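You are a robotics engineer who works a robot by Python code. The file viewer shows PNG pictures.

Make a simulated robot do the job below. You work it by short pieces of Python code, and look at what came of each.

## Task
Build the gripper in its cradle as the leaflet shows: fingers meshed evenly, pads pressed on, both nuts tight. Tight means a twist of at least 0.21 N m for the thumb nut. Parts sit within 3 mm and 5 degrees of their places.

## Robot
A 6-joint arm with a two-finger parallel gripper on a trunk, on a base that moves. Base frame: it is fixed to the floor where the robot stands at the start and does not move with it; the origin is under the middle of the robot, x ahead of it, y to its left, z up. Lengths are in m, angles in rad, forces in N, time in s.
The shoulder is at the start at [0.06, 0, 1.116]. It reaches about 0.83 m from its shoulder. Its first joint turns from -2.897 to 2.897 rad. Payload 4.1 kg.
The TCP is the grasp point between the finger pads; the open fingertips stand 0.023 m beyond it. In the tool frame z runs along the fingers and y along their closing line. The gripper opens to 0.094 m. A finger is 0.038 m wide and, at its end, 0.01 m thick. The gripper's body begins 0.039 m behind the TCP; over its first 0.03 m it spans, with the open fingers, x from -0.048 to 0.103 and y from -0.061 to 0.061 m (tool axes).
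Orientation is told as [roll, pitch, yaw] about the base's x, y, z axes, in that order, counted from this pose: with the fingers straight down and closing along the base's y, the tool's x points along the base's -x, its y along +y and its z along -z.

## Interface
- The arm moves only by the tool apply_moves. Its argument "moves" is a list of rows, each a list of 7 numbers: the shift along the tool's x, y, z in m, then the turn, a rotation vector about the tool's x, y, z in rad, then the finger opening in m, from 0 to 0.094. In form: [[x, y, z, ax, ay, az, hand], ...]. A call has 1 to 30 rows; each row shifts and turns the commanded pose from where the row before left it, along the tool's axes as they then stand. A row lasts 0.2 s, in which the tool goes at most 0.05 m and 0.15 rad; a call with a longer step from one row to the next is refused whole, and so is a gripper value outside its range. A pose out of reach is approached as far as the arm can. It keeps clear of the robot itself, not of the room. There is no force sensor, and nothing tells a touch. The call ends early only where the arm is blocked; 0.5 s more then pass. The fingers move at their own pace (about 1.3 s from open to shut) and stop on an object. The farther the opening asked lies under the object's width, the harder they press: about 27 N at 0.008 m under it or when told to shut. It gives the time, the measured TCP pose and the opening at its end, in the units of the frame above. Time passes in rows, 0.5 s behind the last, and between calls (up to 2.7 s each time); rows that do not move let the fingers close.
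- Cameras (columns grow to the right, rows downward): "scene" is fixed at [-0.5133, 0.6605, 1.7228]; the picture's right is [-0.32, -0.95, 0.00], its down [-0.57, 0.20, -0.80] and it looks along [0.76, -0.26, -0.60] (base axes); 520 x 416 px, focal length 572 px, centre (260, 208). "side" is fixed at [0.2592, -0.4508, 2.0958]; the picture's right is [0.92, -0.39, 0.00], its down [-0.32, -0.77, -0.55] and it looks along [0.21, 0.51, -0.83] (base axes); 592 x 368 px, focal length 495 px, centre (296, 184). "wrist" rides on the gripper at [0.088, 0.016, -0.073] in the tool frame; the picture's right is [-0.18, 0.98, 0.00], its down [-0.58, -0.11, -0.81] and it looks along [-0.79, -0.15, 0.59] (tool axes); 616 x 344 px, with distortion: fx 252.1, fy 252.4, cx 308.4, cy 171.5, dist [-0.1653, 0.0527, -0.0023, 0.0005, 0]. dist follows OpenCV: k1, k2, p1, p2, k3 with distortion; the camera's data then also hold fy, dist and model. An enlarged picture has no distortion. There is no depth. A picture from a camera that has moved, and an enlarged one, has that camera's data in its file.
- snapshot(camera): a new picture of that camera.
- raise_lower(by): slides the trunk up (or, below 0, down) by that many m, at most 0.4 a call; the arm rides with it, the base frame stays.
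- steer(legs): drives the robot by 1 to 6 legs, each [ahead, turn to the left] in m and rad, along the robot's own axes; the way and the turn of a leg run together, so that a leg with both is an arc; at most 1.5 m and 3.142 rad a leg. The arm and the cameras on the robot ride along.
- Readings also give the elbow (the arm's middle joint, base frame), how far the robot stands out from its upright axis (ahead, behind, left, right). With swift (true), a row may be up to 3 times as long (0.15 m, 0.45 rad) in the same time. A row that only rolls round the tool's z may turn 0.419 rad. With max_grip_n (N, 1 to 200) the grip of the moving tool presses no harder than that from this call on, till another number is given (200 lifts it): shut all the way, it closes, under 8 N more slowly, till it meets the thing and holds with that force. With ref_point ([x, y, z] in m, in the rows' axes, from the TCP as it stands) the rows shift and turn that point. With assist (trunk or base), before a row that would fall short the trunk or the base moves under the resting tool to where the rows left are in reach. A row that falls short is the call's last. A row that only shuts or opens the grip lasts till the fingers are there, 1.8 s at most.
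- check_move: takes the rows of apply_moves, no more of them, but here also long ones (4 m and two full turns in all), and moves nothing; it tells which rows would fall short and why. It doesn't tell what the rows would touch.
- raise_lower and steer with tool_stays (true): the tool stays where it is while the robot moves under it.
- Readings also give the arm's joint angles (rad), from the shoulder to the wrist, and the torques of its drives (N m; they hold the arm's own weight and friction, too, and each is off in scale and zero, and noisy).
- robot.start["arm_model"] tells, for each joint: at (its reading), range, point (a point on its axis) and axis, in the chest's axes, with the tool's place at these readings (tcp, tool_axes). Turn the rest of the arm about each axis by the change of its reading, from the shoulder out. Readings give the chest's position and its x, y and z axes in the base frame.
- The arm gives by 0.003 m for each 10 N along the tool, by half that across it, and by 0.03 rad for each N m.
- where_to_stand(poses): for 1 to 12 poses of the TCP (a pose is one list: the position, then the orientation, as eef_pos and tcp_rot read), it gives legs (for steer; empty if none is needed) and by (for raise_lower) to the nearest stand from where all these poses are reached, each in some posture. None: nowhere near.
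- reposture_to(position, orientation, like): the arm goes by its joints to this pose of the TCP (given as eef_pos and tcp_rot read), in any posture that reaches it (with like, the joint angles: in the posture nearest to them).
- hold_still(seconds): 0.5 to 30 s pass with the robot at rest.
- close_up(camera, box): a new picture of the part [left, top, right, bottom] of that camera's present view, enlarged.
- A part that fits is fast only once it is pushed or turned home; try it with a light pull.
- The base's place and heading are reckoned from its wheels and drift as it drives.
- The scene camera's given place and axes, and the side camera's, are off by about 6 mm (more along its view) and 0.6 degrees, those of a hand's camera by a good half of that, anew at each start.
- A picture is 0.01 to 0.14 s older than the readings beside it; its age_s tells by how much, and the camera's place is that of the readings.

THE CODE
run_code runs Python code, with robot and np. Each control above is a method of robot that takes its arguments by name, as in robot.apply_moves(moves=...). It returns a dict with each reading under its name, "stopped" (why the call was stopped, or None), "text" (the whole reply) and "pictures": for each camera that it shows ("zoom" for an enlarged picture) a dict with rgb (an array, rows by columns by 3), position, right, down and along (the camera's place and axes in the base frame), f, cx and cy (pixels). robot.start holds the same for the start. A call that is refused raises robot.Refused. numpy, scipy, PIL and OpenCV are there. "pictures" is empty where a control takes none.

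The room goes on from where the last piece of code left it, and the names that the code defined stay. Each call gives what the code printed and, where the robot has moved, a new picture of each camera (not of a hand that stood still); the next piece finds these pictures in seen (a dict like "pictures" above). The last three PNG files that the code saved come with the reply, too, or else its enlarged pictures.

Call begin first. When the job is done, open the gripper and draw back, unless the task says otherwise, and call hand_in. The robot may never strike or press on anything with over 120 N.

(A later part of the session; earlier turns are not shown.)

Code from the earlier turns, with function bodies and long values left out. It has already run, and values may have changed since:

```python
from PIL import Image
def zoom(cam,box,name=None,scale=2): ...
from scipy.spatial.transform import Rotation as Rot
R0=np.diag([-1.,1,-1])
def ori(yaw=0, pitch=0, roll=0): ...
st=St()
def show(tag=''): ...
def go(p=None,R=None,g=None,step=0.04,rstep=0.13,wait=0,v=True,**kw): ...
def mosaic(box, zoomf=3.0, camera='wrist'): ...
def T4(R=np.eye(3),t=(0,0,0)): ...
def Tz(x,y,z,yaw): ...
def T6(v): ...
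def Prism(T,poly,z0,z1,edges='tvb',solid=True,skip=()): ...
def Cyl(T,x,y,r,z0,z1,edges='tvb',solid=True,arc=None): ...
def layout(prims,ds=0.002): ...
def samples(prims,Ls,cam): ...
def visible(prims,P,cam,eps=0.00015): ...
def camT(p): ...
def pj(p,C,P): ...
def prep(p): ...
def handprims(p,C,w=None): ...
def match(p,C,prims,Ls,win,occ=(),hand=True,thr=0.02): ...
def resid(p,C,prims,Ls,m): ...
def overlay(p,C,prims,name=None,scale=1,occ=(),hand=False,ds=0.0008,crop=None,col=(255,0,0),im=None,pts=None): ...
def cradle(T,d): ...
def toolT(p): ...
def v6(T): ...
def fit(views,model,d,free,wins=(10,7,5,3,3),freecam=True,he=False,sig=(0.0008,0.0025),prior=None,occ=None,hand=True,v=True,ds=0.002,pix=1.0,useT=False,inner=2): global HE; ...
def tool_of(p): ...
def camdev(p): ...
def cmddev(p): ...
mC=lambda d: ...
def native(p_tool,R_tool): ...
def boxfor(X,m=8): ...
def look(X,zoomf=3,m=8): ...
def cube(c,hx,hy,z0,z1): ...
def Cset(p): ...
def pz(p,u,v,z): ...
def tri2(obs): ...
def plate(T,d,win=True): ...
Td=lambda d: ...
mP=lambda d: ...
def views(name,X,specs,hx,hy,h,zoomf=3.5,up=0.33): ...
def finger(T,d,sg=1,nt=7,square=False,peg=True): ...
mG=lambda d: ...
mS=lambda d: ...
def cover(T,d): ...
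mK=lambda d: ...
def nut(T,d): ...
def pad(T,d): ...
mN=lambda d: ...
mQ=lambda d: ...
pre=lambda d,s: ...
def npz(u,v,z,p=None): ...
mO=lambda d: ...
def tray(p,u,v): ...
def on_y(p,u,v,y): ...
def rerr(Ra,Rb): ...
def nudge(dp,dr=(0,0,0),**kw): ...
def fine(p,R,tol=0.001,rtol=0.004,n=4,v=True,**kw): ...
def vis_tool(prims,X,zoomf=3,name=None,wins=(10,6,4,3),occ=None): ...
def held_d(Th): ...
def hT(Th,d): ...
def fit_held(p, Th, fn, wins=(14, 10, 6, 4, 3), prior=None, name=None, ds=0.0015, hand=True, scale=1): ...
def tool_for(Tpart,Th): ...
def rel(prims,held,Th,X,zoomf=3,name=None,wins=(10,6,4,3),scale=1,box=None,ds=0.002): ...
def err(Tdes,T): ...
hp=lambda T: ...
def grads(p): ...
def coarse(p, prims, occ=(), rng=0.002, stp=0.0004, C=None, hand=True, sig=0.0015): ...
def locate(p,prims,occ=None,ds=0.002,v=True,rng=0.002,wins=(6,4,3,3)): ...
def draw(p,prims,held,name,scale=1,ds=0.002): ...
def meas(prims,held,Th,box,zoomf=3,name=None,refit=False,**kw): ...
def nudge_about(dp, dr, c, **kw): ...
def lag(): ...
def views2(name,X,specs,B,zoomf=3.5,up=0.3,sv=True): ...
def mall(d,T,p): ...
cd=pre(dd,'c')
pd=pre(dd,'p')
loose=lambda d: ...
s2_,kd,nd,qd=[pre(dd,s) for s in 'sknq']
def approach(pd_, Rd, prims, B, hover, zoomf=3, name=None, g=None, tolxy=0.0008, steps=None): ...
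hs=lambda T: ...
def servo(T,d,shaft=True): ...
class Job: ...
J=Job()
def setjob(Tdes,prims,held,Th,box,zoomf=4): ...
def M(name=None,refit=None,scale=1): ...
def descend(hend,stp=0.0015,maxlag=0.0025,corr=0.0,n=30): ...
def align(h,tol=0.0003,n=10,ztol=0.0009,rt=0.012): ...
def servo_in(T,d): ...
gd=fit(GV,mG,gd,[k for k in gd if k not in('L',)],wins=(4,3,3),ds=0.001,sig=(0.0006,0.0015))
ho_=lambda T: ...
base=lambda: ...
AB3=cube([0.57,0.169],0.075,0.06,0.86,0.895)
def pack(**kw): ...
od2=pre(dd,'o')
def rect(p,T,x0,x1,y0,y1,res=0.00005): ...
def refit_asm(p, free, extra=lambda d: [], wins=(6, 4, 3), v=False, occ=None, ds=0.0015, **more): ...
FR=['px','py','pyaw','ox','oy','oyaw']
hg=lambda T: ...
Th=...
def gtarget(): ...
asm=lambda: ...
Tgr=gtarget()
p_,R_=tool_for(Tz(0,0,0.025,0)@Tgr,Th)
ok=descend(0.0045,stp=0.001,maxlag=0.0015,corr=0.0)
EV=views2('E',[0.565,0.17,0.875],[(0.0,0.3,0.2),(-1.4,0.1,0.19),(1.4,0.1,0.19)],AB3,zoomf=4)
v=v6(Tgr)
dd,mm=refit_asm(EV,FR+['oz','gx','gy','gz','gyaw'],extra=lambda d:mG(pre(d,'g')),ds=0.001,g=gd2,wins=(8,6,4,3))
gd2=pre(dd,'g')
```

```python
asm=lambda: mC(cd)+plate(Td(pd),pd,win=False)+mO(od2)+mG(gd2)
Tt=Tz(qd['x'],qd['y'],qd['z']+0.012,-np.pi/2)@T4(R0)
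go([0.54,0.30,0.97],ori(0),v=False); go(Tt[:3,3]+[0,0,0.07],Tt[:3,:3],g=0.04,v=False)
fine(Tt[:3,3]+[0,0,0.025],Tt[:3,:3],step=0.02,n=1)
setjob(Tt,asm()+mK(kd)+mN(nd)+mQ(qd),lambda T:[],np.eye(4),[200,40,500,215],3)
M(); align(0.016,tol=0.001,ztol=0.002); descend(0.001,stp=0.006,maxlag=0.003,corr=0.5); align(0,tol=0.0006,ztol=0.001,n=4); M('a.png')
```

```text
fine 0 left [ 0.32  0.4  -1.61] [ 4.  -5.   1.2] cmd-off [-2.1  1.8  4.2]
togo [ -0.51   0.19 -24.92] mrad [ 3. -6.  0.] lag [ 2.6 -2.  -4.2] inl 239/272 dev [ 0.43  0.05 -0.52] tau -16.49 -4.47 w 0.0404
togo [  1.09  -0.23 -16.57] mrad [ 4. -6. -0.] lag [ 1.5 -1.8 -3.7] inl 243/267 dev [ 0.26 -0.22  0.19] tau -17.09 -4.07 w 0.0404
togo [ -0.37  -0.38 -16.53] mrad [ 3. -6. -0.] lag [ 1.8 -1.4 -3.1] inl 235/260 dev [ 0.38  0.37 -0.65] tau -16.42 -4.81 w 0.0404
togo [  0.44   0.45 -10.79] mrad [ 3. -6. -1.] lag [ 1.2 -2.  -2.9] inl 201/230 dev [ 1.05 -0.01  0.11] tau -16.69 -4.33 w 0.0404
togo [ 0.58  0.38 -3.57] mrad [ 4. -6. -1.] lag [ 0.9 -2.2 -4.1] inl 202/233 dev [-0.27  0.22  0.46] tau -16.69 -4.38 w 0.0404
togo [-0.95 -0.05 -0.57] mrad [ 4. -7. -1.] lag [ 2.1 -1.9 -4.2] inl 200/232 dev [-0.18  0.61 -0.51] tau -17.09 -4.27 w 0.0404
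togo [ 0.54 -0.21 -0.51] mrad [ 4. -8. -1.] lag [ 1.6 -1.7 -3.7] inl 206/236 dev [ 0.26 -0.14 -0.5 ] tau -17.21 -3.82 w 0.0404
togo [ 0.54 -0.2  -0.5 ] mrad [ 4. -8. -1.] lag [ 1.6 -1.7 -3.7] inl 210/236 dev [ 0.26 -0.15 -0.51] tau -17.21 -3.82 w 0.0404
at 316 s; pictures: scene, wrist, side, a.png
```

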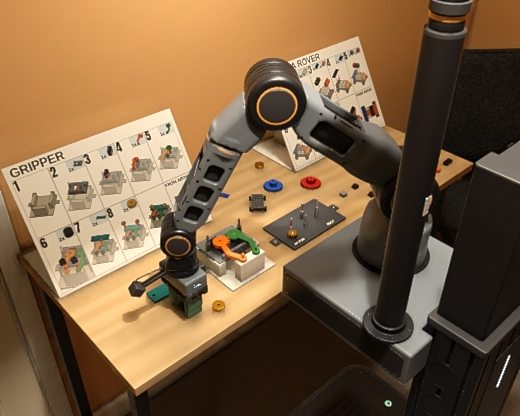

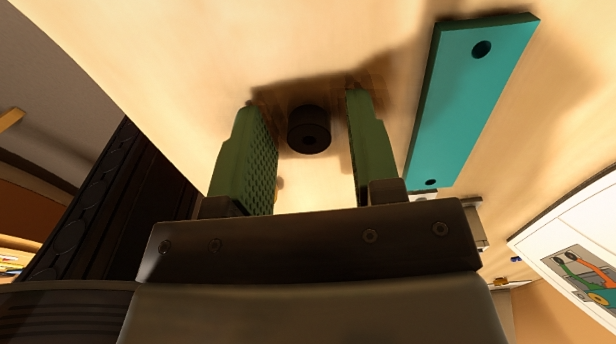

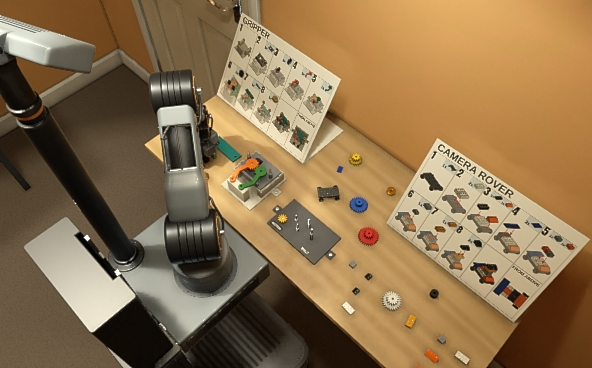

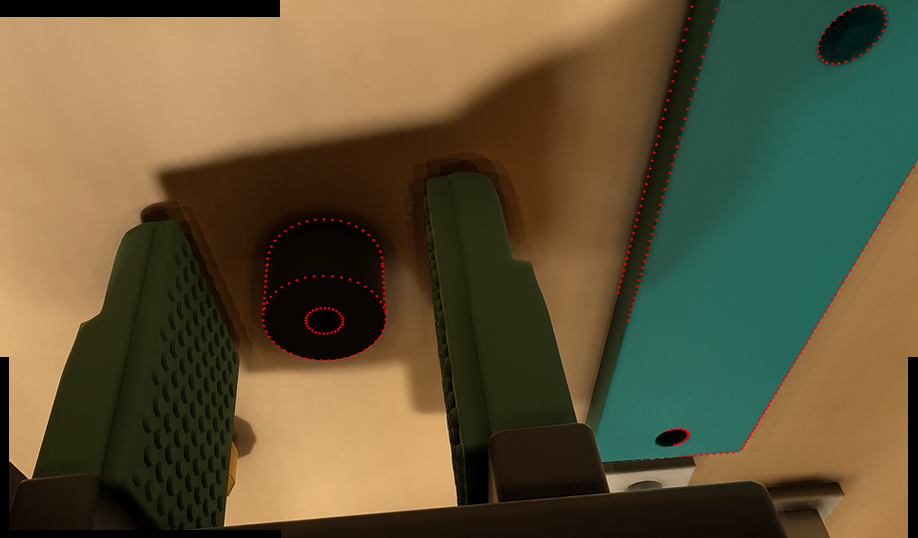

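```python
Tpre=J.Tt
go(g=0.012); go(wait=2)
hq=lambda T: pad(T,qd)
Th=np.linalg.inv(Tpre)@Tz(qd['x'],qd['y'],qd['z'],-np.pi/2); print(Th[:3,3],Rot.from_matrix(R0@Th[:3,:3]).as_euler('xyz')[::-1]); Th[1,3]=0.0
nudge([0,0,0.004]); nudge([0,0,0.05],step=0.015)
HP=dict(hx=0.001,hy=0.001,hz=0.0002,ha=0.003,hb=0.003,hc=0.001)
p=mosaic([258,92,360,165],6); Th=fit_held(p,Th,hq,wins=(10,6,4,3),prior=HP,name='a.png',ds=0.0007,scale=1.5,hand=False); show()
```

```text
t 317.2 pos [0.5215 0.3416 0.8468] ypr [-1.572 -0.004 -0.005] err mm [ 1.56 -0.83 -3.32] mrad [-6.8  8.5 -1.2] w 0.0203 
    q [-0.92   0.791  0.     1.894  0.003  0.463  2.489] tau [  0.31 -17.07   0.26  -4.07  -0.06   0.02   0.1 ] chest z 1.116
 t 317.9 pos [0.5215 0.3416 0.8468] ypr [-1.572 -0.004 -0.005] err mm [ 1.56 -0.83 -3.32] mrad [-6.8  8.5 -1.2] w 0.0199 
    q [-0.92   0.791  0.     1.894  0.003  0.463  2.489] tau [  0.55 -16.78   0.47  -4.2   -0.07   0.02   0.02] chest z 1.116
[-0.0002  0.0006  0.0125] [-0.0007  0.0038  0.0076]
match [(143, 0.64)]
hx=0.41(0.13) hy=-0.23(0.05) hz=0.02(0.13) ha=0.31(2.75) hb=-1.80(2.81) hc=0.00(1.00)
in hand [-0.5683 -0.23   12.4826] ypr [-0.0007  0.002   0.0079]
 t 319.8 pos [0.5214 0.3411 0.9027] ypr [-1.572 -0.004 -0.005] err mm [ 1.46 -1.33 -1.42] mrad [-6.8  8.5 -1.2] w 0.0199 
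    q [-0.92   0.646  0.     1.925  0.003  0.576  2.489] tau [  1.03 -15.92   0.29  -5.26  -0.14   0.08   0.07] chest z 1.116
at 320 s; pictures: scene, wrist, side, a.png
```

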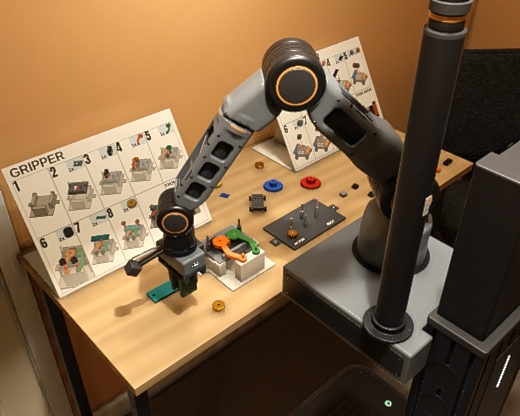

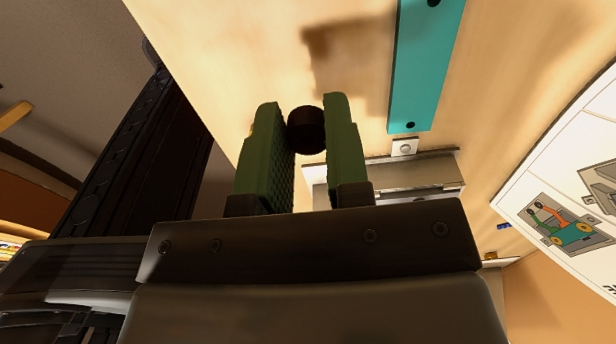

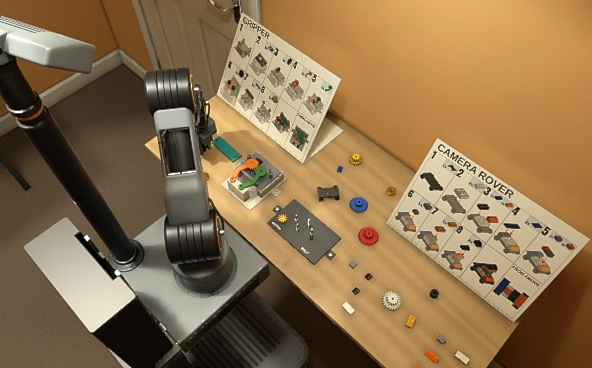

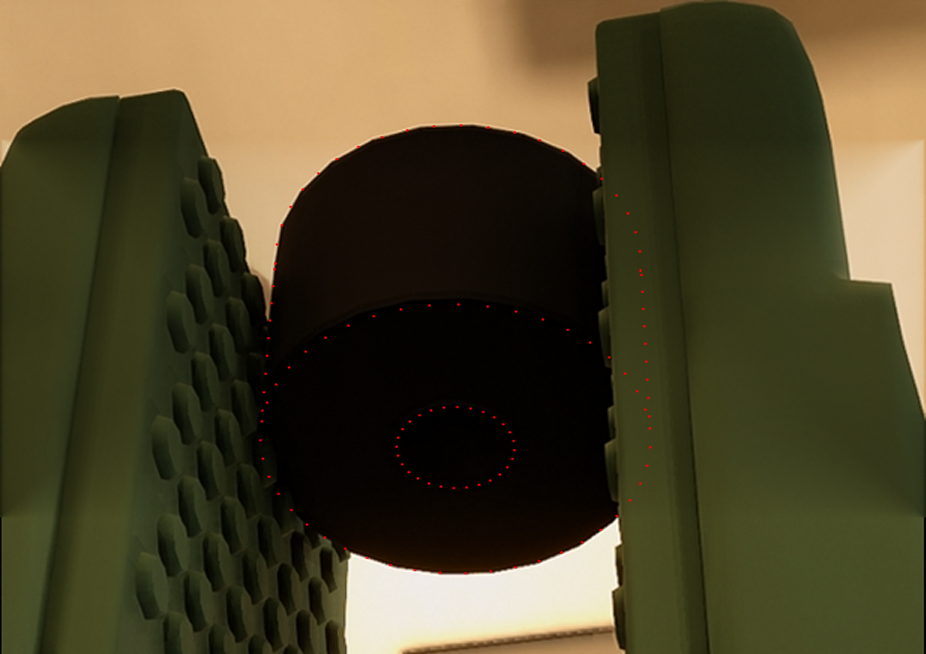

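```python
def qtarget(d,yaw):
    T=Td(d)@Tz(-d['L'],0,0.0142,0); return Tz(*T[:3,3],yaw)
Tq=qtarget(od2,-np.pi/2)
setjob(Tq,asm(),hq,Th,[215,0,500,190],3); J.pt=np.array([0,0,-0.0142])
p_,R_=tool_for(Tz(0,0,0.025,0)@Tq,Th); print(p_)
go([0.52,0.34,0.96],step=0.025,v=False); go([p_[0],p_[1],0.96],R_,step=0.025,v=False)
fine(p_,R_,step=0.015,n=2)
M(); ok=align(0.0145,tol=0.0004,rt=0.009,n=8); print(ok); M('a.png',scale=1.3)
zoom('scene',[210,220,270,268],'b.png')
```

```text
[0.51   0.1906 0.9357]
fine 1 left [-1.04 -0.22 -0.62] [ 5.  -3.1  1.9] cmd-off [-1.6  1.   2. ]
togo [  0.25  -0.54 -24.04] mrad [ 5. -4.  3.] lag [ 1.5 -0.4 -3. ] inl 851/1018 dev [-0.66  0.27 -1.  ] tau -11.94 -3.97 w 0.0198
togo [  1.19   0.27 -14.64] mrad [ 5. -4.  2.] lag [ 0.3 -0.6 -2.8] inl 823/987 dev [ 0.21  1.05 -0.29] tau -11.85 -3.74 w 0.0198
togo [ -0.33   0.09 -14.64] mrad [ 5. -4.  2.] lag [ 0.6 -0.7 -2.7] inl 822/995 dev [-0.4   0.65 -0.1 ] tau -11.42 -4.02 w 0.0198
True
togo [ -0.33   0.09 -14.64] mrad [ 5. -4.  2.] lag [ 0.6 -0.7 -2.7] inl 824/994 dev [-0.4   0.65 -0.11] tau -11.42 -4.02 w 0.0198
at 325 s; pictures: scene, wrist, side, a.png, b.png
```

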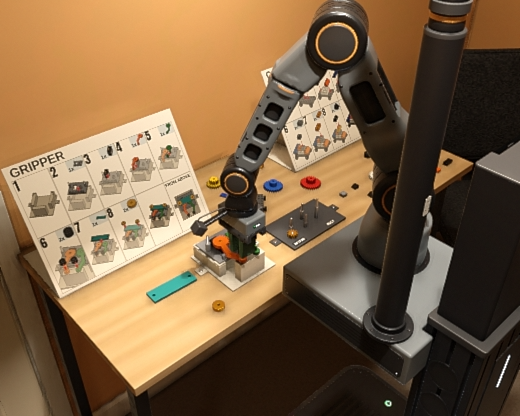

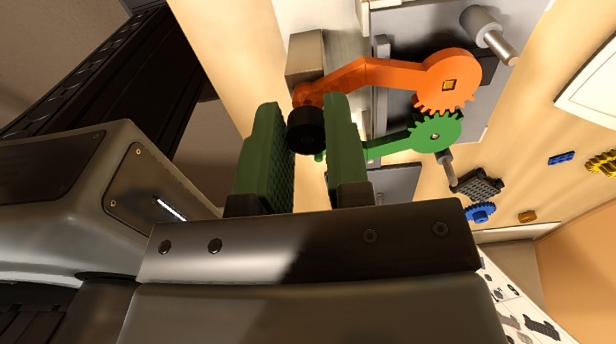

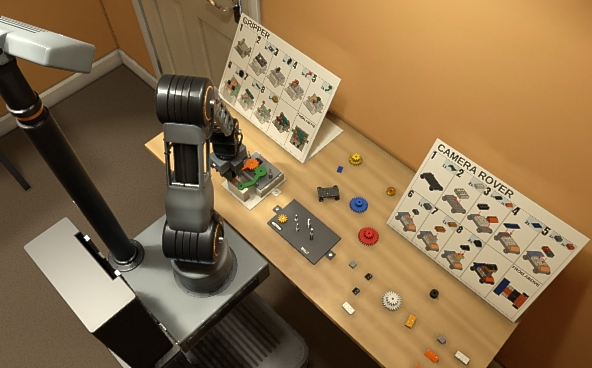

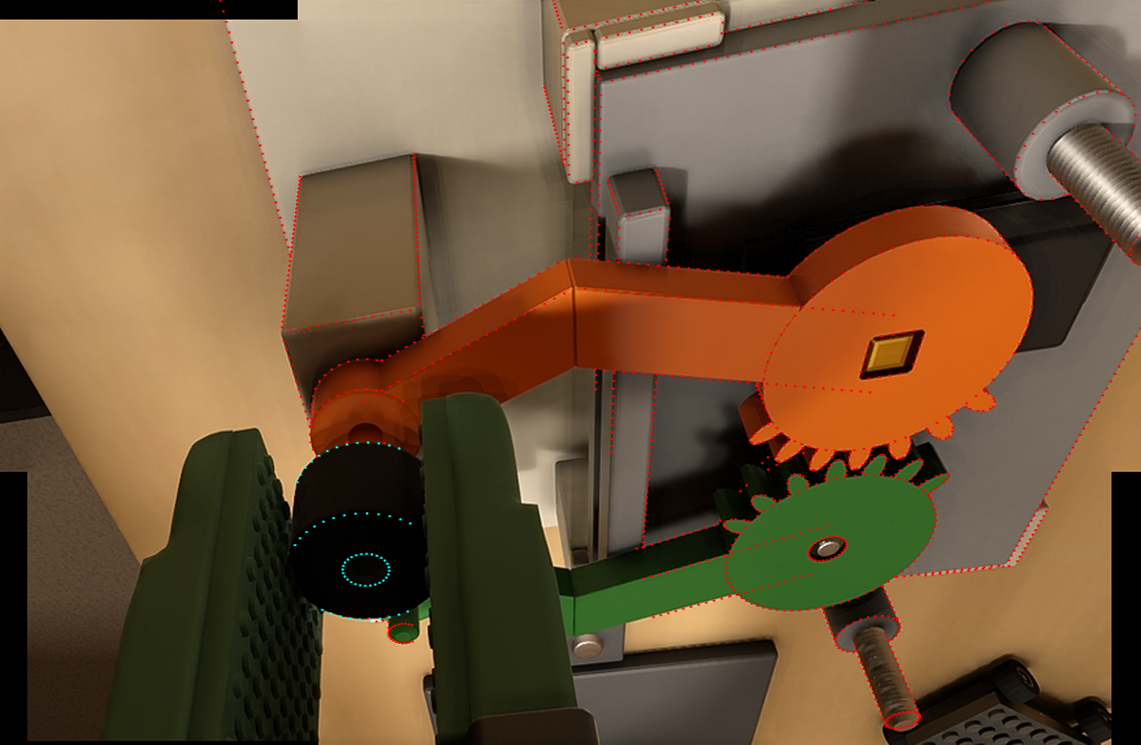

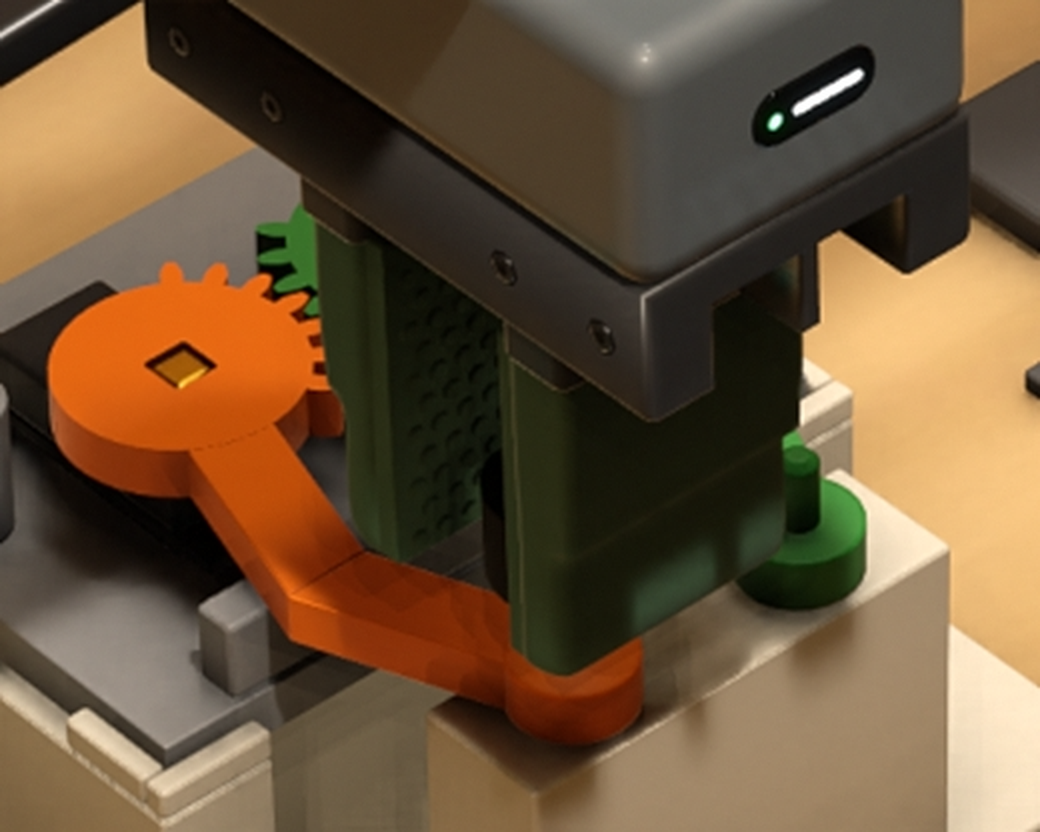

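```python
J.box=[245,40,480,165]; J.zoomf=2.6
ok=descend(0.0,stp=0.0015,maxlag=0.0045,corr=0.15); print(ok)
HP2=dict(hx=0.0003,hy=0.0003,hz=0.002,ha=0.01,hb=0.01,hc=0.001)
p=mosaic([258,92,360,165],6); Th2=fit_held(p,Th,hq,wins=(12,8,6,4,3),prior=HP2,name='b.png',ds=0.0007,scale=1.5,hand=False)
```

```text
togo [ -0.54   0.27 -12.98] mrad [ 5. -4.  2.] lag [ 0.9 -0.9 -2.9] inl 606/722 dev [ 0.21  0.78 -0.3 ] tau -11.2 -3.4 w 0.0198
togo [ -0.59   1.69 -11.64] mrad [ 5. -4.  2.] lag [ 1.  -2.4 -2.7] inl 583/706 dev [ 0.2   0.83 -0.32] tau -11.64 -3.58 w 0.0198
togo [ -1.1    0.9  -10.44] mrad [ 6. -4.  2.] lag [ 1.6 -1.8 -2.4] inl 587/706 dev [-0.69  0.9   0.33] tau -12.14 -4.08 w 0.0198
togo [-0.29  0.32 -8.96] mrad [ 7. -3.  1.] lag [ 0.9 -1.4 -2.4] inl 563/691 dev [0.17 0.69 0.16] tau -11.45 -3.87 w 0.0198
togo [-0.53  0.34 -7.43] mrad [ 7. -2.  1.] lag [ 1.2 -1.4 -2.4] inl 535/680 dev [0.07 1.11 0.  ] tau -11.52 -4.06 w 0.0198
togo [-0.51  0.14 -5.48] mrad [ 6. -2.  1.] lag [ 1.2 -1.3 -2.9] inl 515/662 dev [-0.18  0.68 -1.13] tau -11.71 -3.88 w 0.0198
togo [ 0.62 -0.16 -3.61] mrad [ 5. -5.  1.] lag [ 0.3 -1.1 -3.2] inl 476/629 dev [ 0.13 -0.16  0.2 ] tau -11.83 -3.64 w 0.0198
togo [ 0.15 -0.64 -1.8 ] mrad [ 5. -6.  2.] lag [ 0.7 -0.5 -3.5] inl 445/614 dev [-0.02 -0.12 -0.58] tau -11.79 -3.98 w 0.0198
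togo [ 0.26 -0.77 -0.53] mrad [ 7. -4.  1.] lag [ 0.5 -0.3 -3.3] inl 415/604 dev [ 0.84  0.41 -0.41] tau -12.41 -3.63 w 0.0198
togo [-0.28 -0.28  0.14] mrad [ 4. -3.  1.] lag [ 1.  -0.7 -3.1] inl 410/606 dev [ 0.04 -0.09 -0.62] tau -11.26 -3.23 w 0.0198
True
match [(168, 0.53)]
hx=0.05(0.15) hy=-0.11(0.05) hz=-0.26(0.16) ha=-1.08(4.08) hb=-18.75(3.36) hc=0.00(1.00)
in hand [-0.6156 -0.336  12.7414] ypr [-0.0008 -0.0167  0.0068]
at 331 s; pictures: scene, wrist, side, b.png
```

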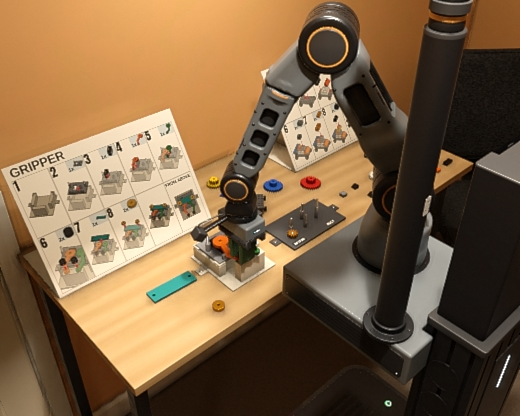

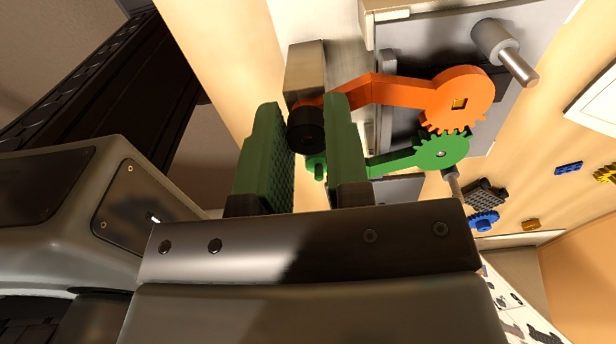

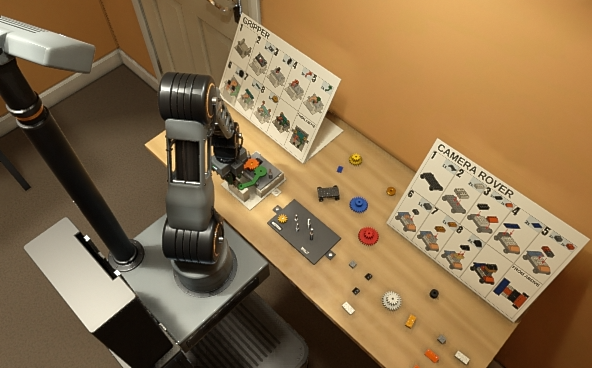

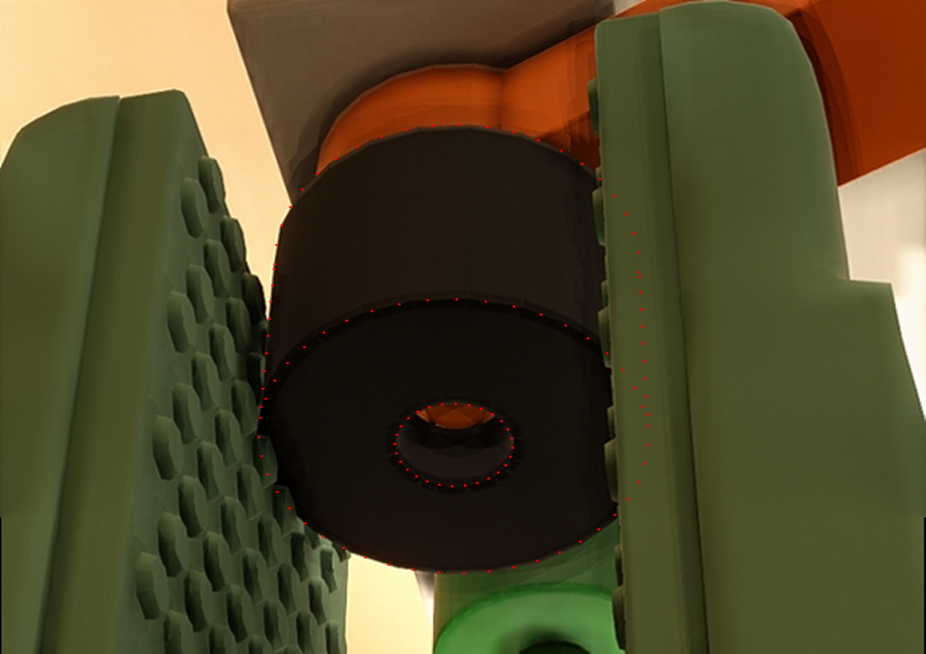

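```python
J.prims=mC(cd)+plate(Td(pd),pd,win=False)
for k in range(5):
    nudge([0,0,-0.0015]); M()
go(wait=3,v=False); M('a.png')
p=mosaic([258,92,360,165],6); Th2=fit_held(p,Th2,hq,wins=(12,8,6,4,3),prior=HP2,name='b.png',ds=0.0007,scale=1.5,hand=False)
zoom('scene',[210,220,270,268],'c.png')
```

```text
togo [-0.32 -0.31  0.18] mrad [ 2. -2.  2.] lag [ 1.  -0.7 -1.7] inl 202/370 dev [ 0.07 -0.11 -0.52] tau -9.36 -3.03 w 0.0198
togo [-0.34 -0.32  0.3 ] mrad [ 1. -2.  2.] lag [ 1.  -0.7 -0.3] inl 198/368 dev [ 0.09 -0.09 -0.51] tau -8.32 -2.82 w 0.0198
togo [-0.36 -0.11  0.51] mrad [-2.  1.  2.] lag [ 0.9 -1.   1. ] inl 196/366 dev [ 0.23  0.26 -0.29] tau -6.82 -1.59 w 0.0198
togo [-0.42 -0.09  0.45] mrad [-4.  3.  5.] lag [ 0.9 -1.1  2.6] inl 210/367 dev [ 0.19 -0.   -0.63] tau -6.11 -2.22 w 0.0198
togo [-0.54  0.13  0.84] mrad [-5.  3.  5.] lag [ 1.1 -1.4  3.7] inl 198/363 dev [ 0.04  0.09 -0.13] tau -5.36 -0.71 w 0.0198
togo [-0.57  0.52  1.21] mrad [-5.  4.  6.] lag [ 1.  -1.8  3.3] inl 196/363 dev [-0.07 -0.09 -0.3 ] tau -6.2 -1.49 w 0.0199
match [(170, 0.51)]
hx=0.13(0.15) hy=-0.00(0.05) hz=0.31(0.17) ha=-5.55(4.09) hb=10.46(3.49) hc=0.00(1.00)
in hand [-0.7449 -0.3401 12.434 ] ypr [-0.0008 -0.0063  0.0013]
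at 333 s; pictures: scene, wrist, side, a.png, b.png, c.png
```

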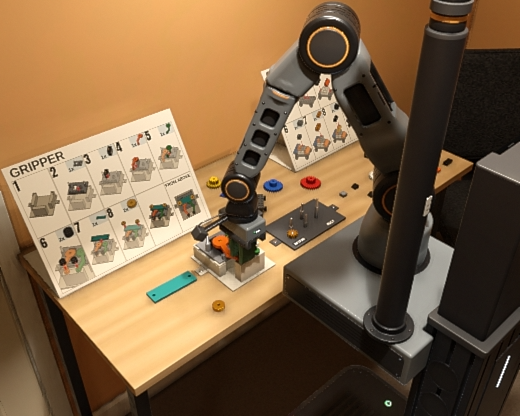

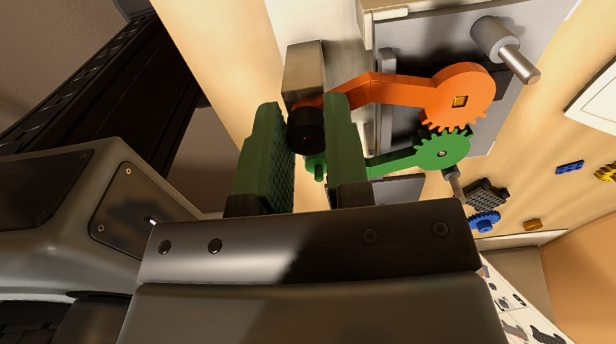

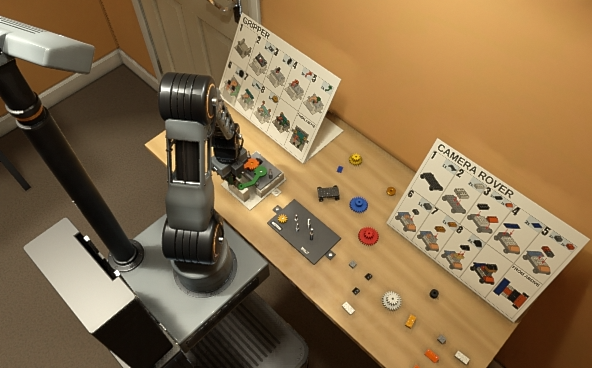

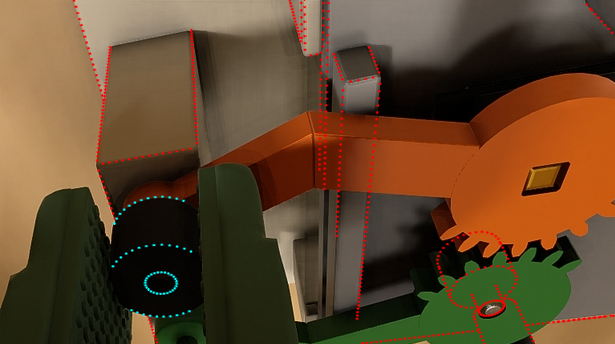

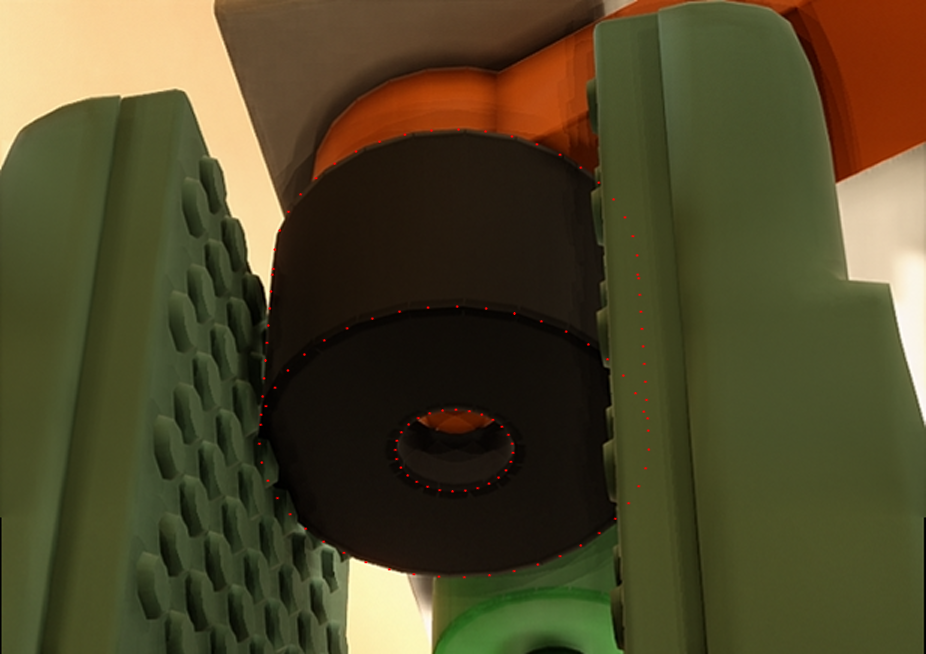

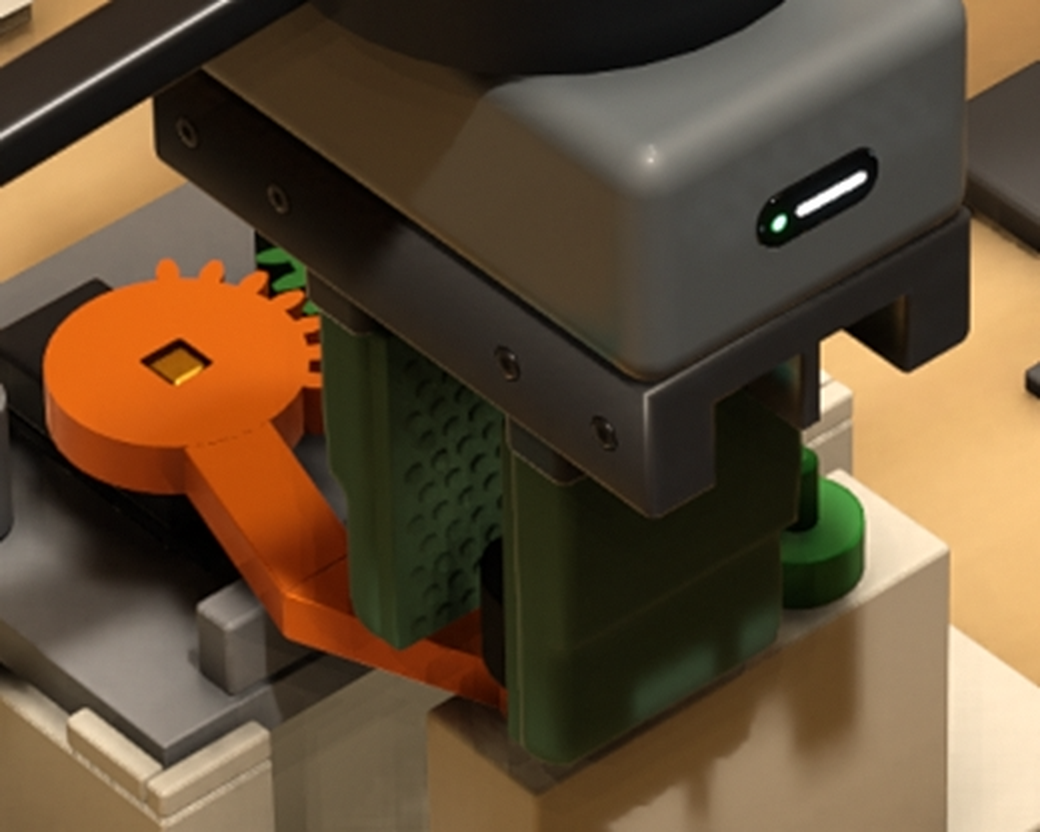

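```python
J.prims=mC(cd)
pA=p
nudge([0,0,0.006],step=0.003); M(); pB=mosaic([258,92,360,165],6)
nudge([0,0,0.0025]); M('a.png'); pC=mosaic([258,92,360,165],6)
Image.fromarray(np.hstack([q['rgb'][:420,120:480] for q in (pA,pB,pC)])).resize((1620,630),Image.LANCZOS).save('b.png')
zoom('scene',[210,220,270,268],'c.png')
```

```text
togo [-0.69  0.38  0.61] mrad [-0.  3.  7.] lag [ 1.2 -1.5 -2.1] inl 106/218 dev [-0.16  0.5   0.28] tau -11.12 -3.23 w 0.0199
togo [-0.49  0.39 -0.57] mrad [1. 2. 4.] lag [ 1.  -1.5 -3.4] inl 114/221 dev [ 0.12  0.68 -0.21] tau -12.12 -3.68 w 0.0199
at 335 s; pictures: scene, wrist, side, a.png, b.png, c.png
```

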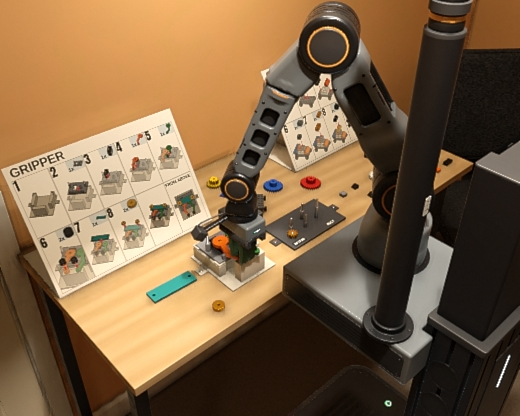

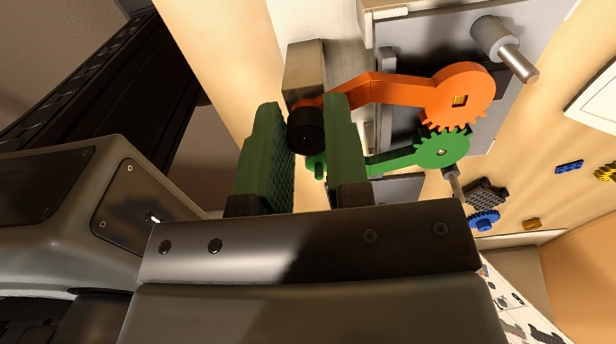

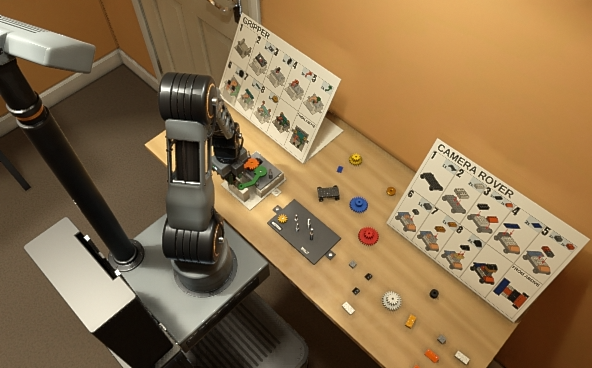

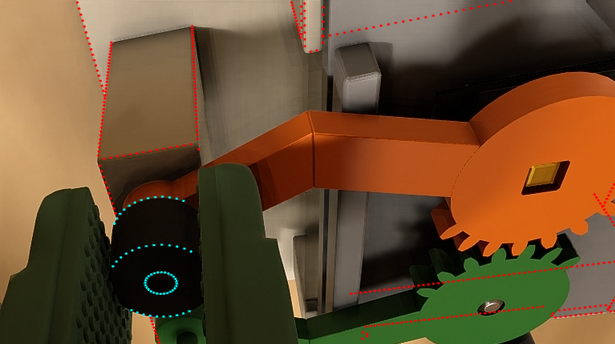

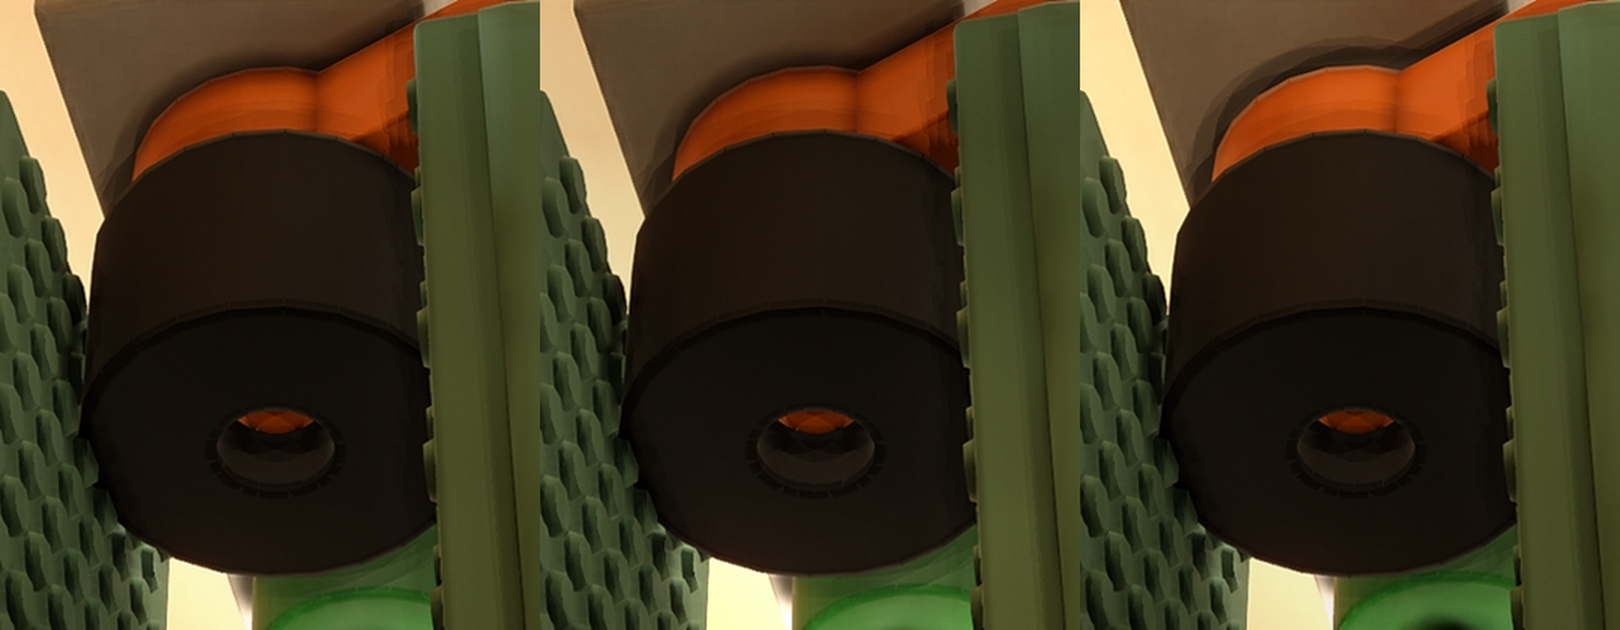

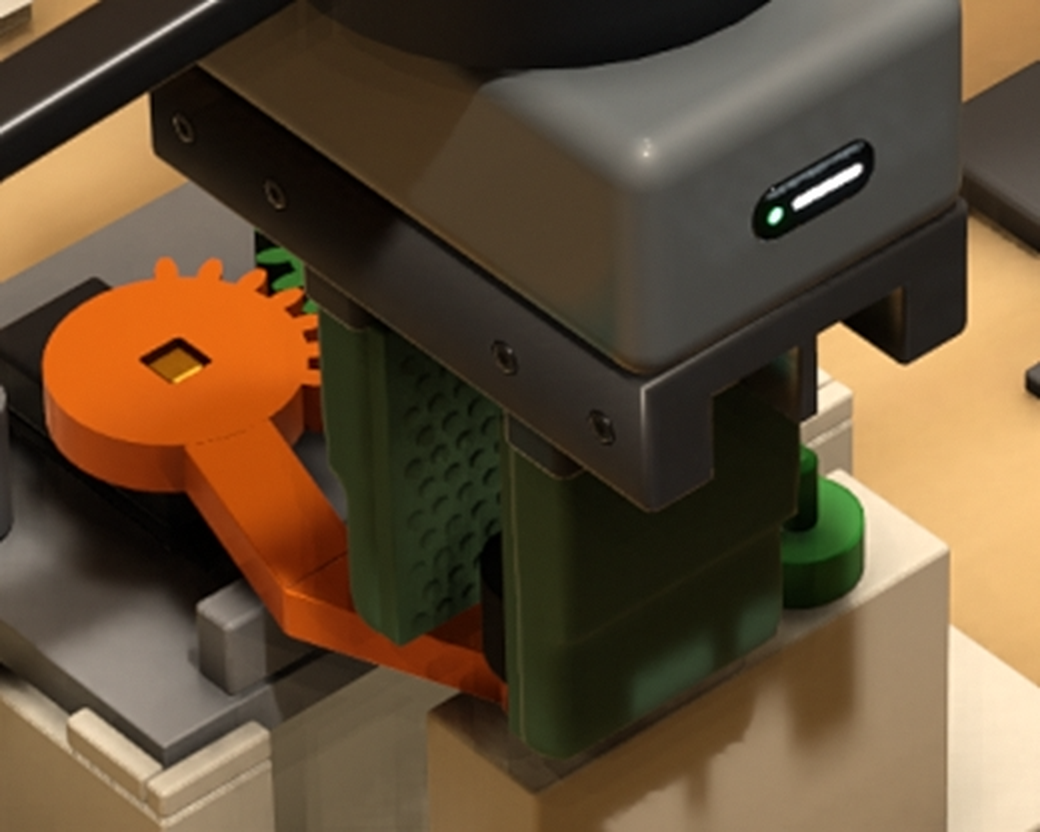

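```python
nudge([0,0,-0.0018]); go(g=0.03,wait=2); nudge([0,0,0.05],step=0.012); go(st.p+[0.02,0,0.02],g=0.094,v=False)
def qon(d,yaw=0): return pad(Td(d)@Tz(-d['L'],0,0.0142,0),qd)
FV=views2('F',[0.56,0.17,0.875],[(-1.4,0.1,0.19),(0.0,0.3,0.21)],AB3,zoomf=4)
FG=FR+['oz','gx','gy','gz','gyaw']
q1d=dict(qd,x=Tq[0,3],y=Tq[1,3],z=Tq[2,3])
dd,mm=refit_asm(FV,FG+['qx','qy','qz'],extra=lambda d:mG(pre(d,'g'))+mQ(pre(d,'q')),ds=0.001,g=gd2,q=q1d,wins=(8,6,4,3))
gd2=pre(dd,'g'); q1d=pre(dd,'q'); print('green on plate',v6(np.linalg.inv(Td(pd))@Td(gd2))*1e3,'pad on orange',v6(np.linalg.inv(Td(od2))@Td(q1d))*1e3)
for i in range(2): overlay(FV[i],FV[i]['C'],mm(dd),'abc'[i]+'.png',hand=True,ds=0.003,scale=1.2)
```

```text
t 336.2 pos [0.5112 0.1896 0.9093] ypr [-1.576 -0.002 -0.005] err mm [ 1.79 -2.03 -3.58] mrad [-6.9 -0.7 -5.9] w 0.0301 
    q [-0.653  0.412  0.     2.36   0.005  0.375  2.224] tau [  0.69 -11.96   0.7   -3.52  -0.05   0.05   0.1 ] chest z 1.1158
F 0 [0.5621 0.1868 0.9576] (715, 1204, 3)
F 1 [0.5539 0.1772 0.9779] (839, 881, 3)
plate in cradle [-0.06  0.47 -0.81] orange on plate [-5.02 20.49 20.64  6.33]
green on plate [ -5.5938 -20.2171  20.5056   0.       0.     -20.515 ] pad on orange [-77.9682  -0.0886  14.1367   0.       0.      -4.9644]
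at 342 s; pictures: scene, wrist, side, a.png, b.png
```

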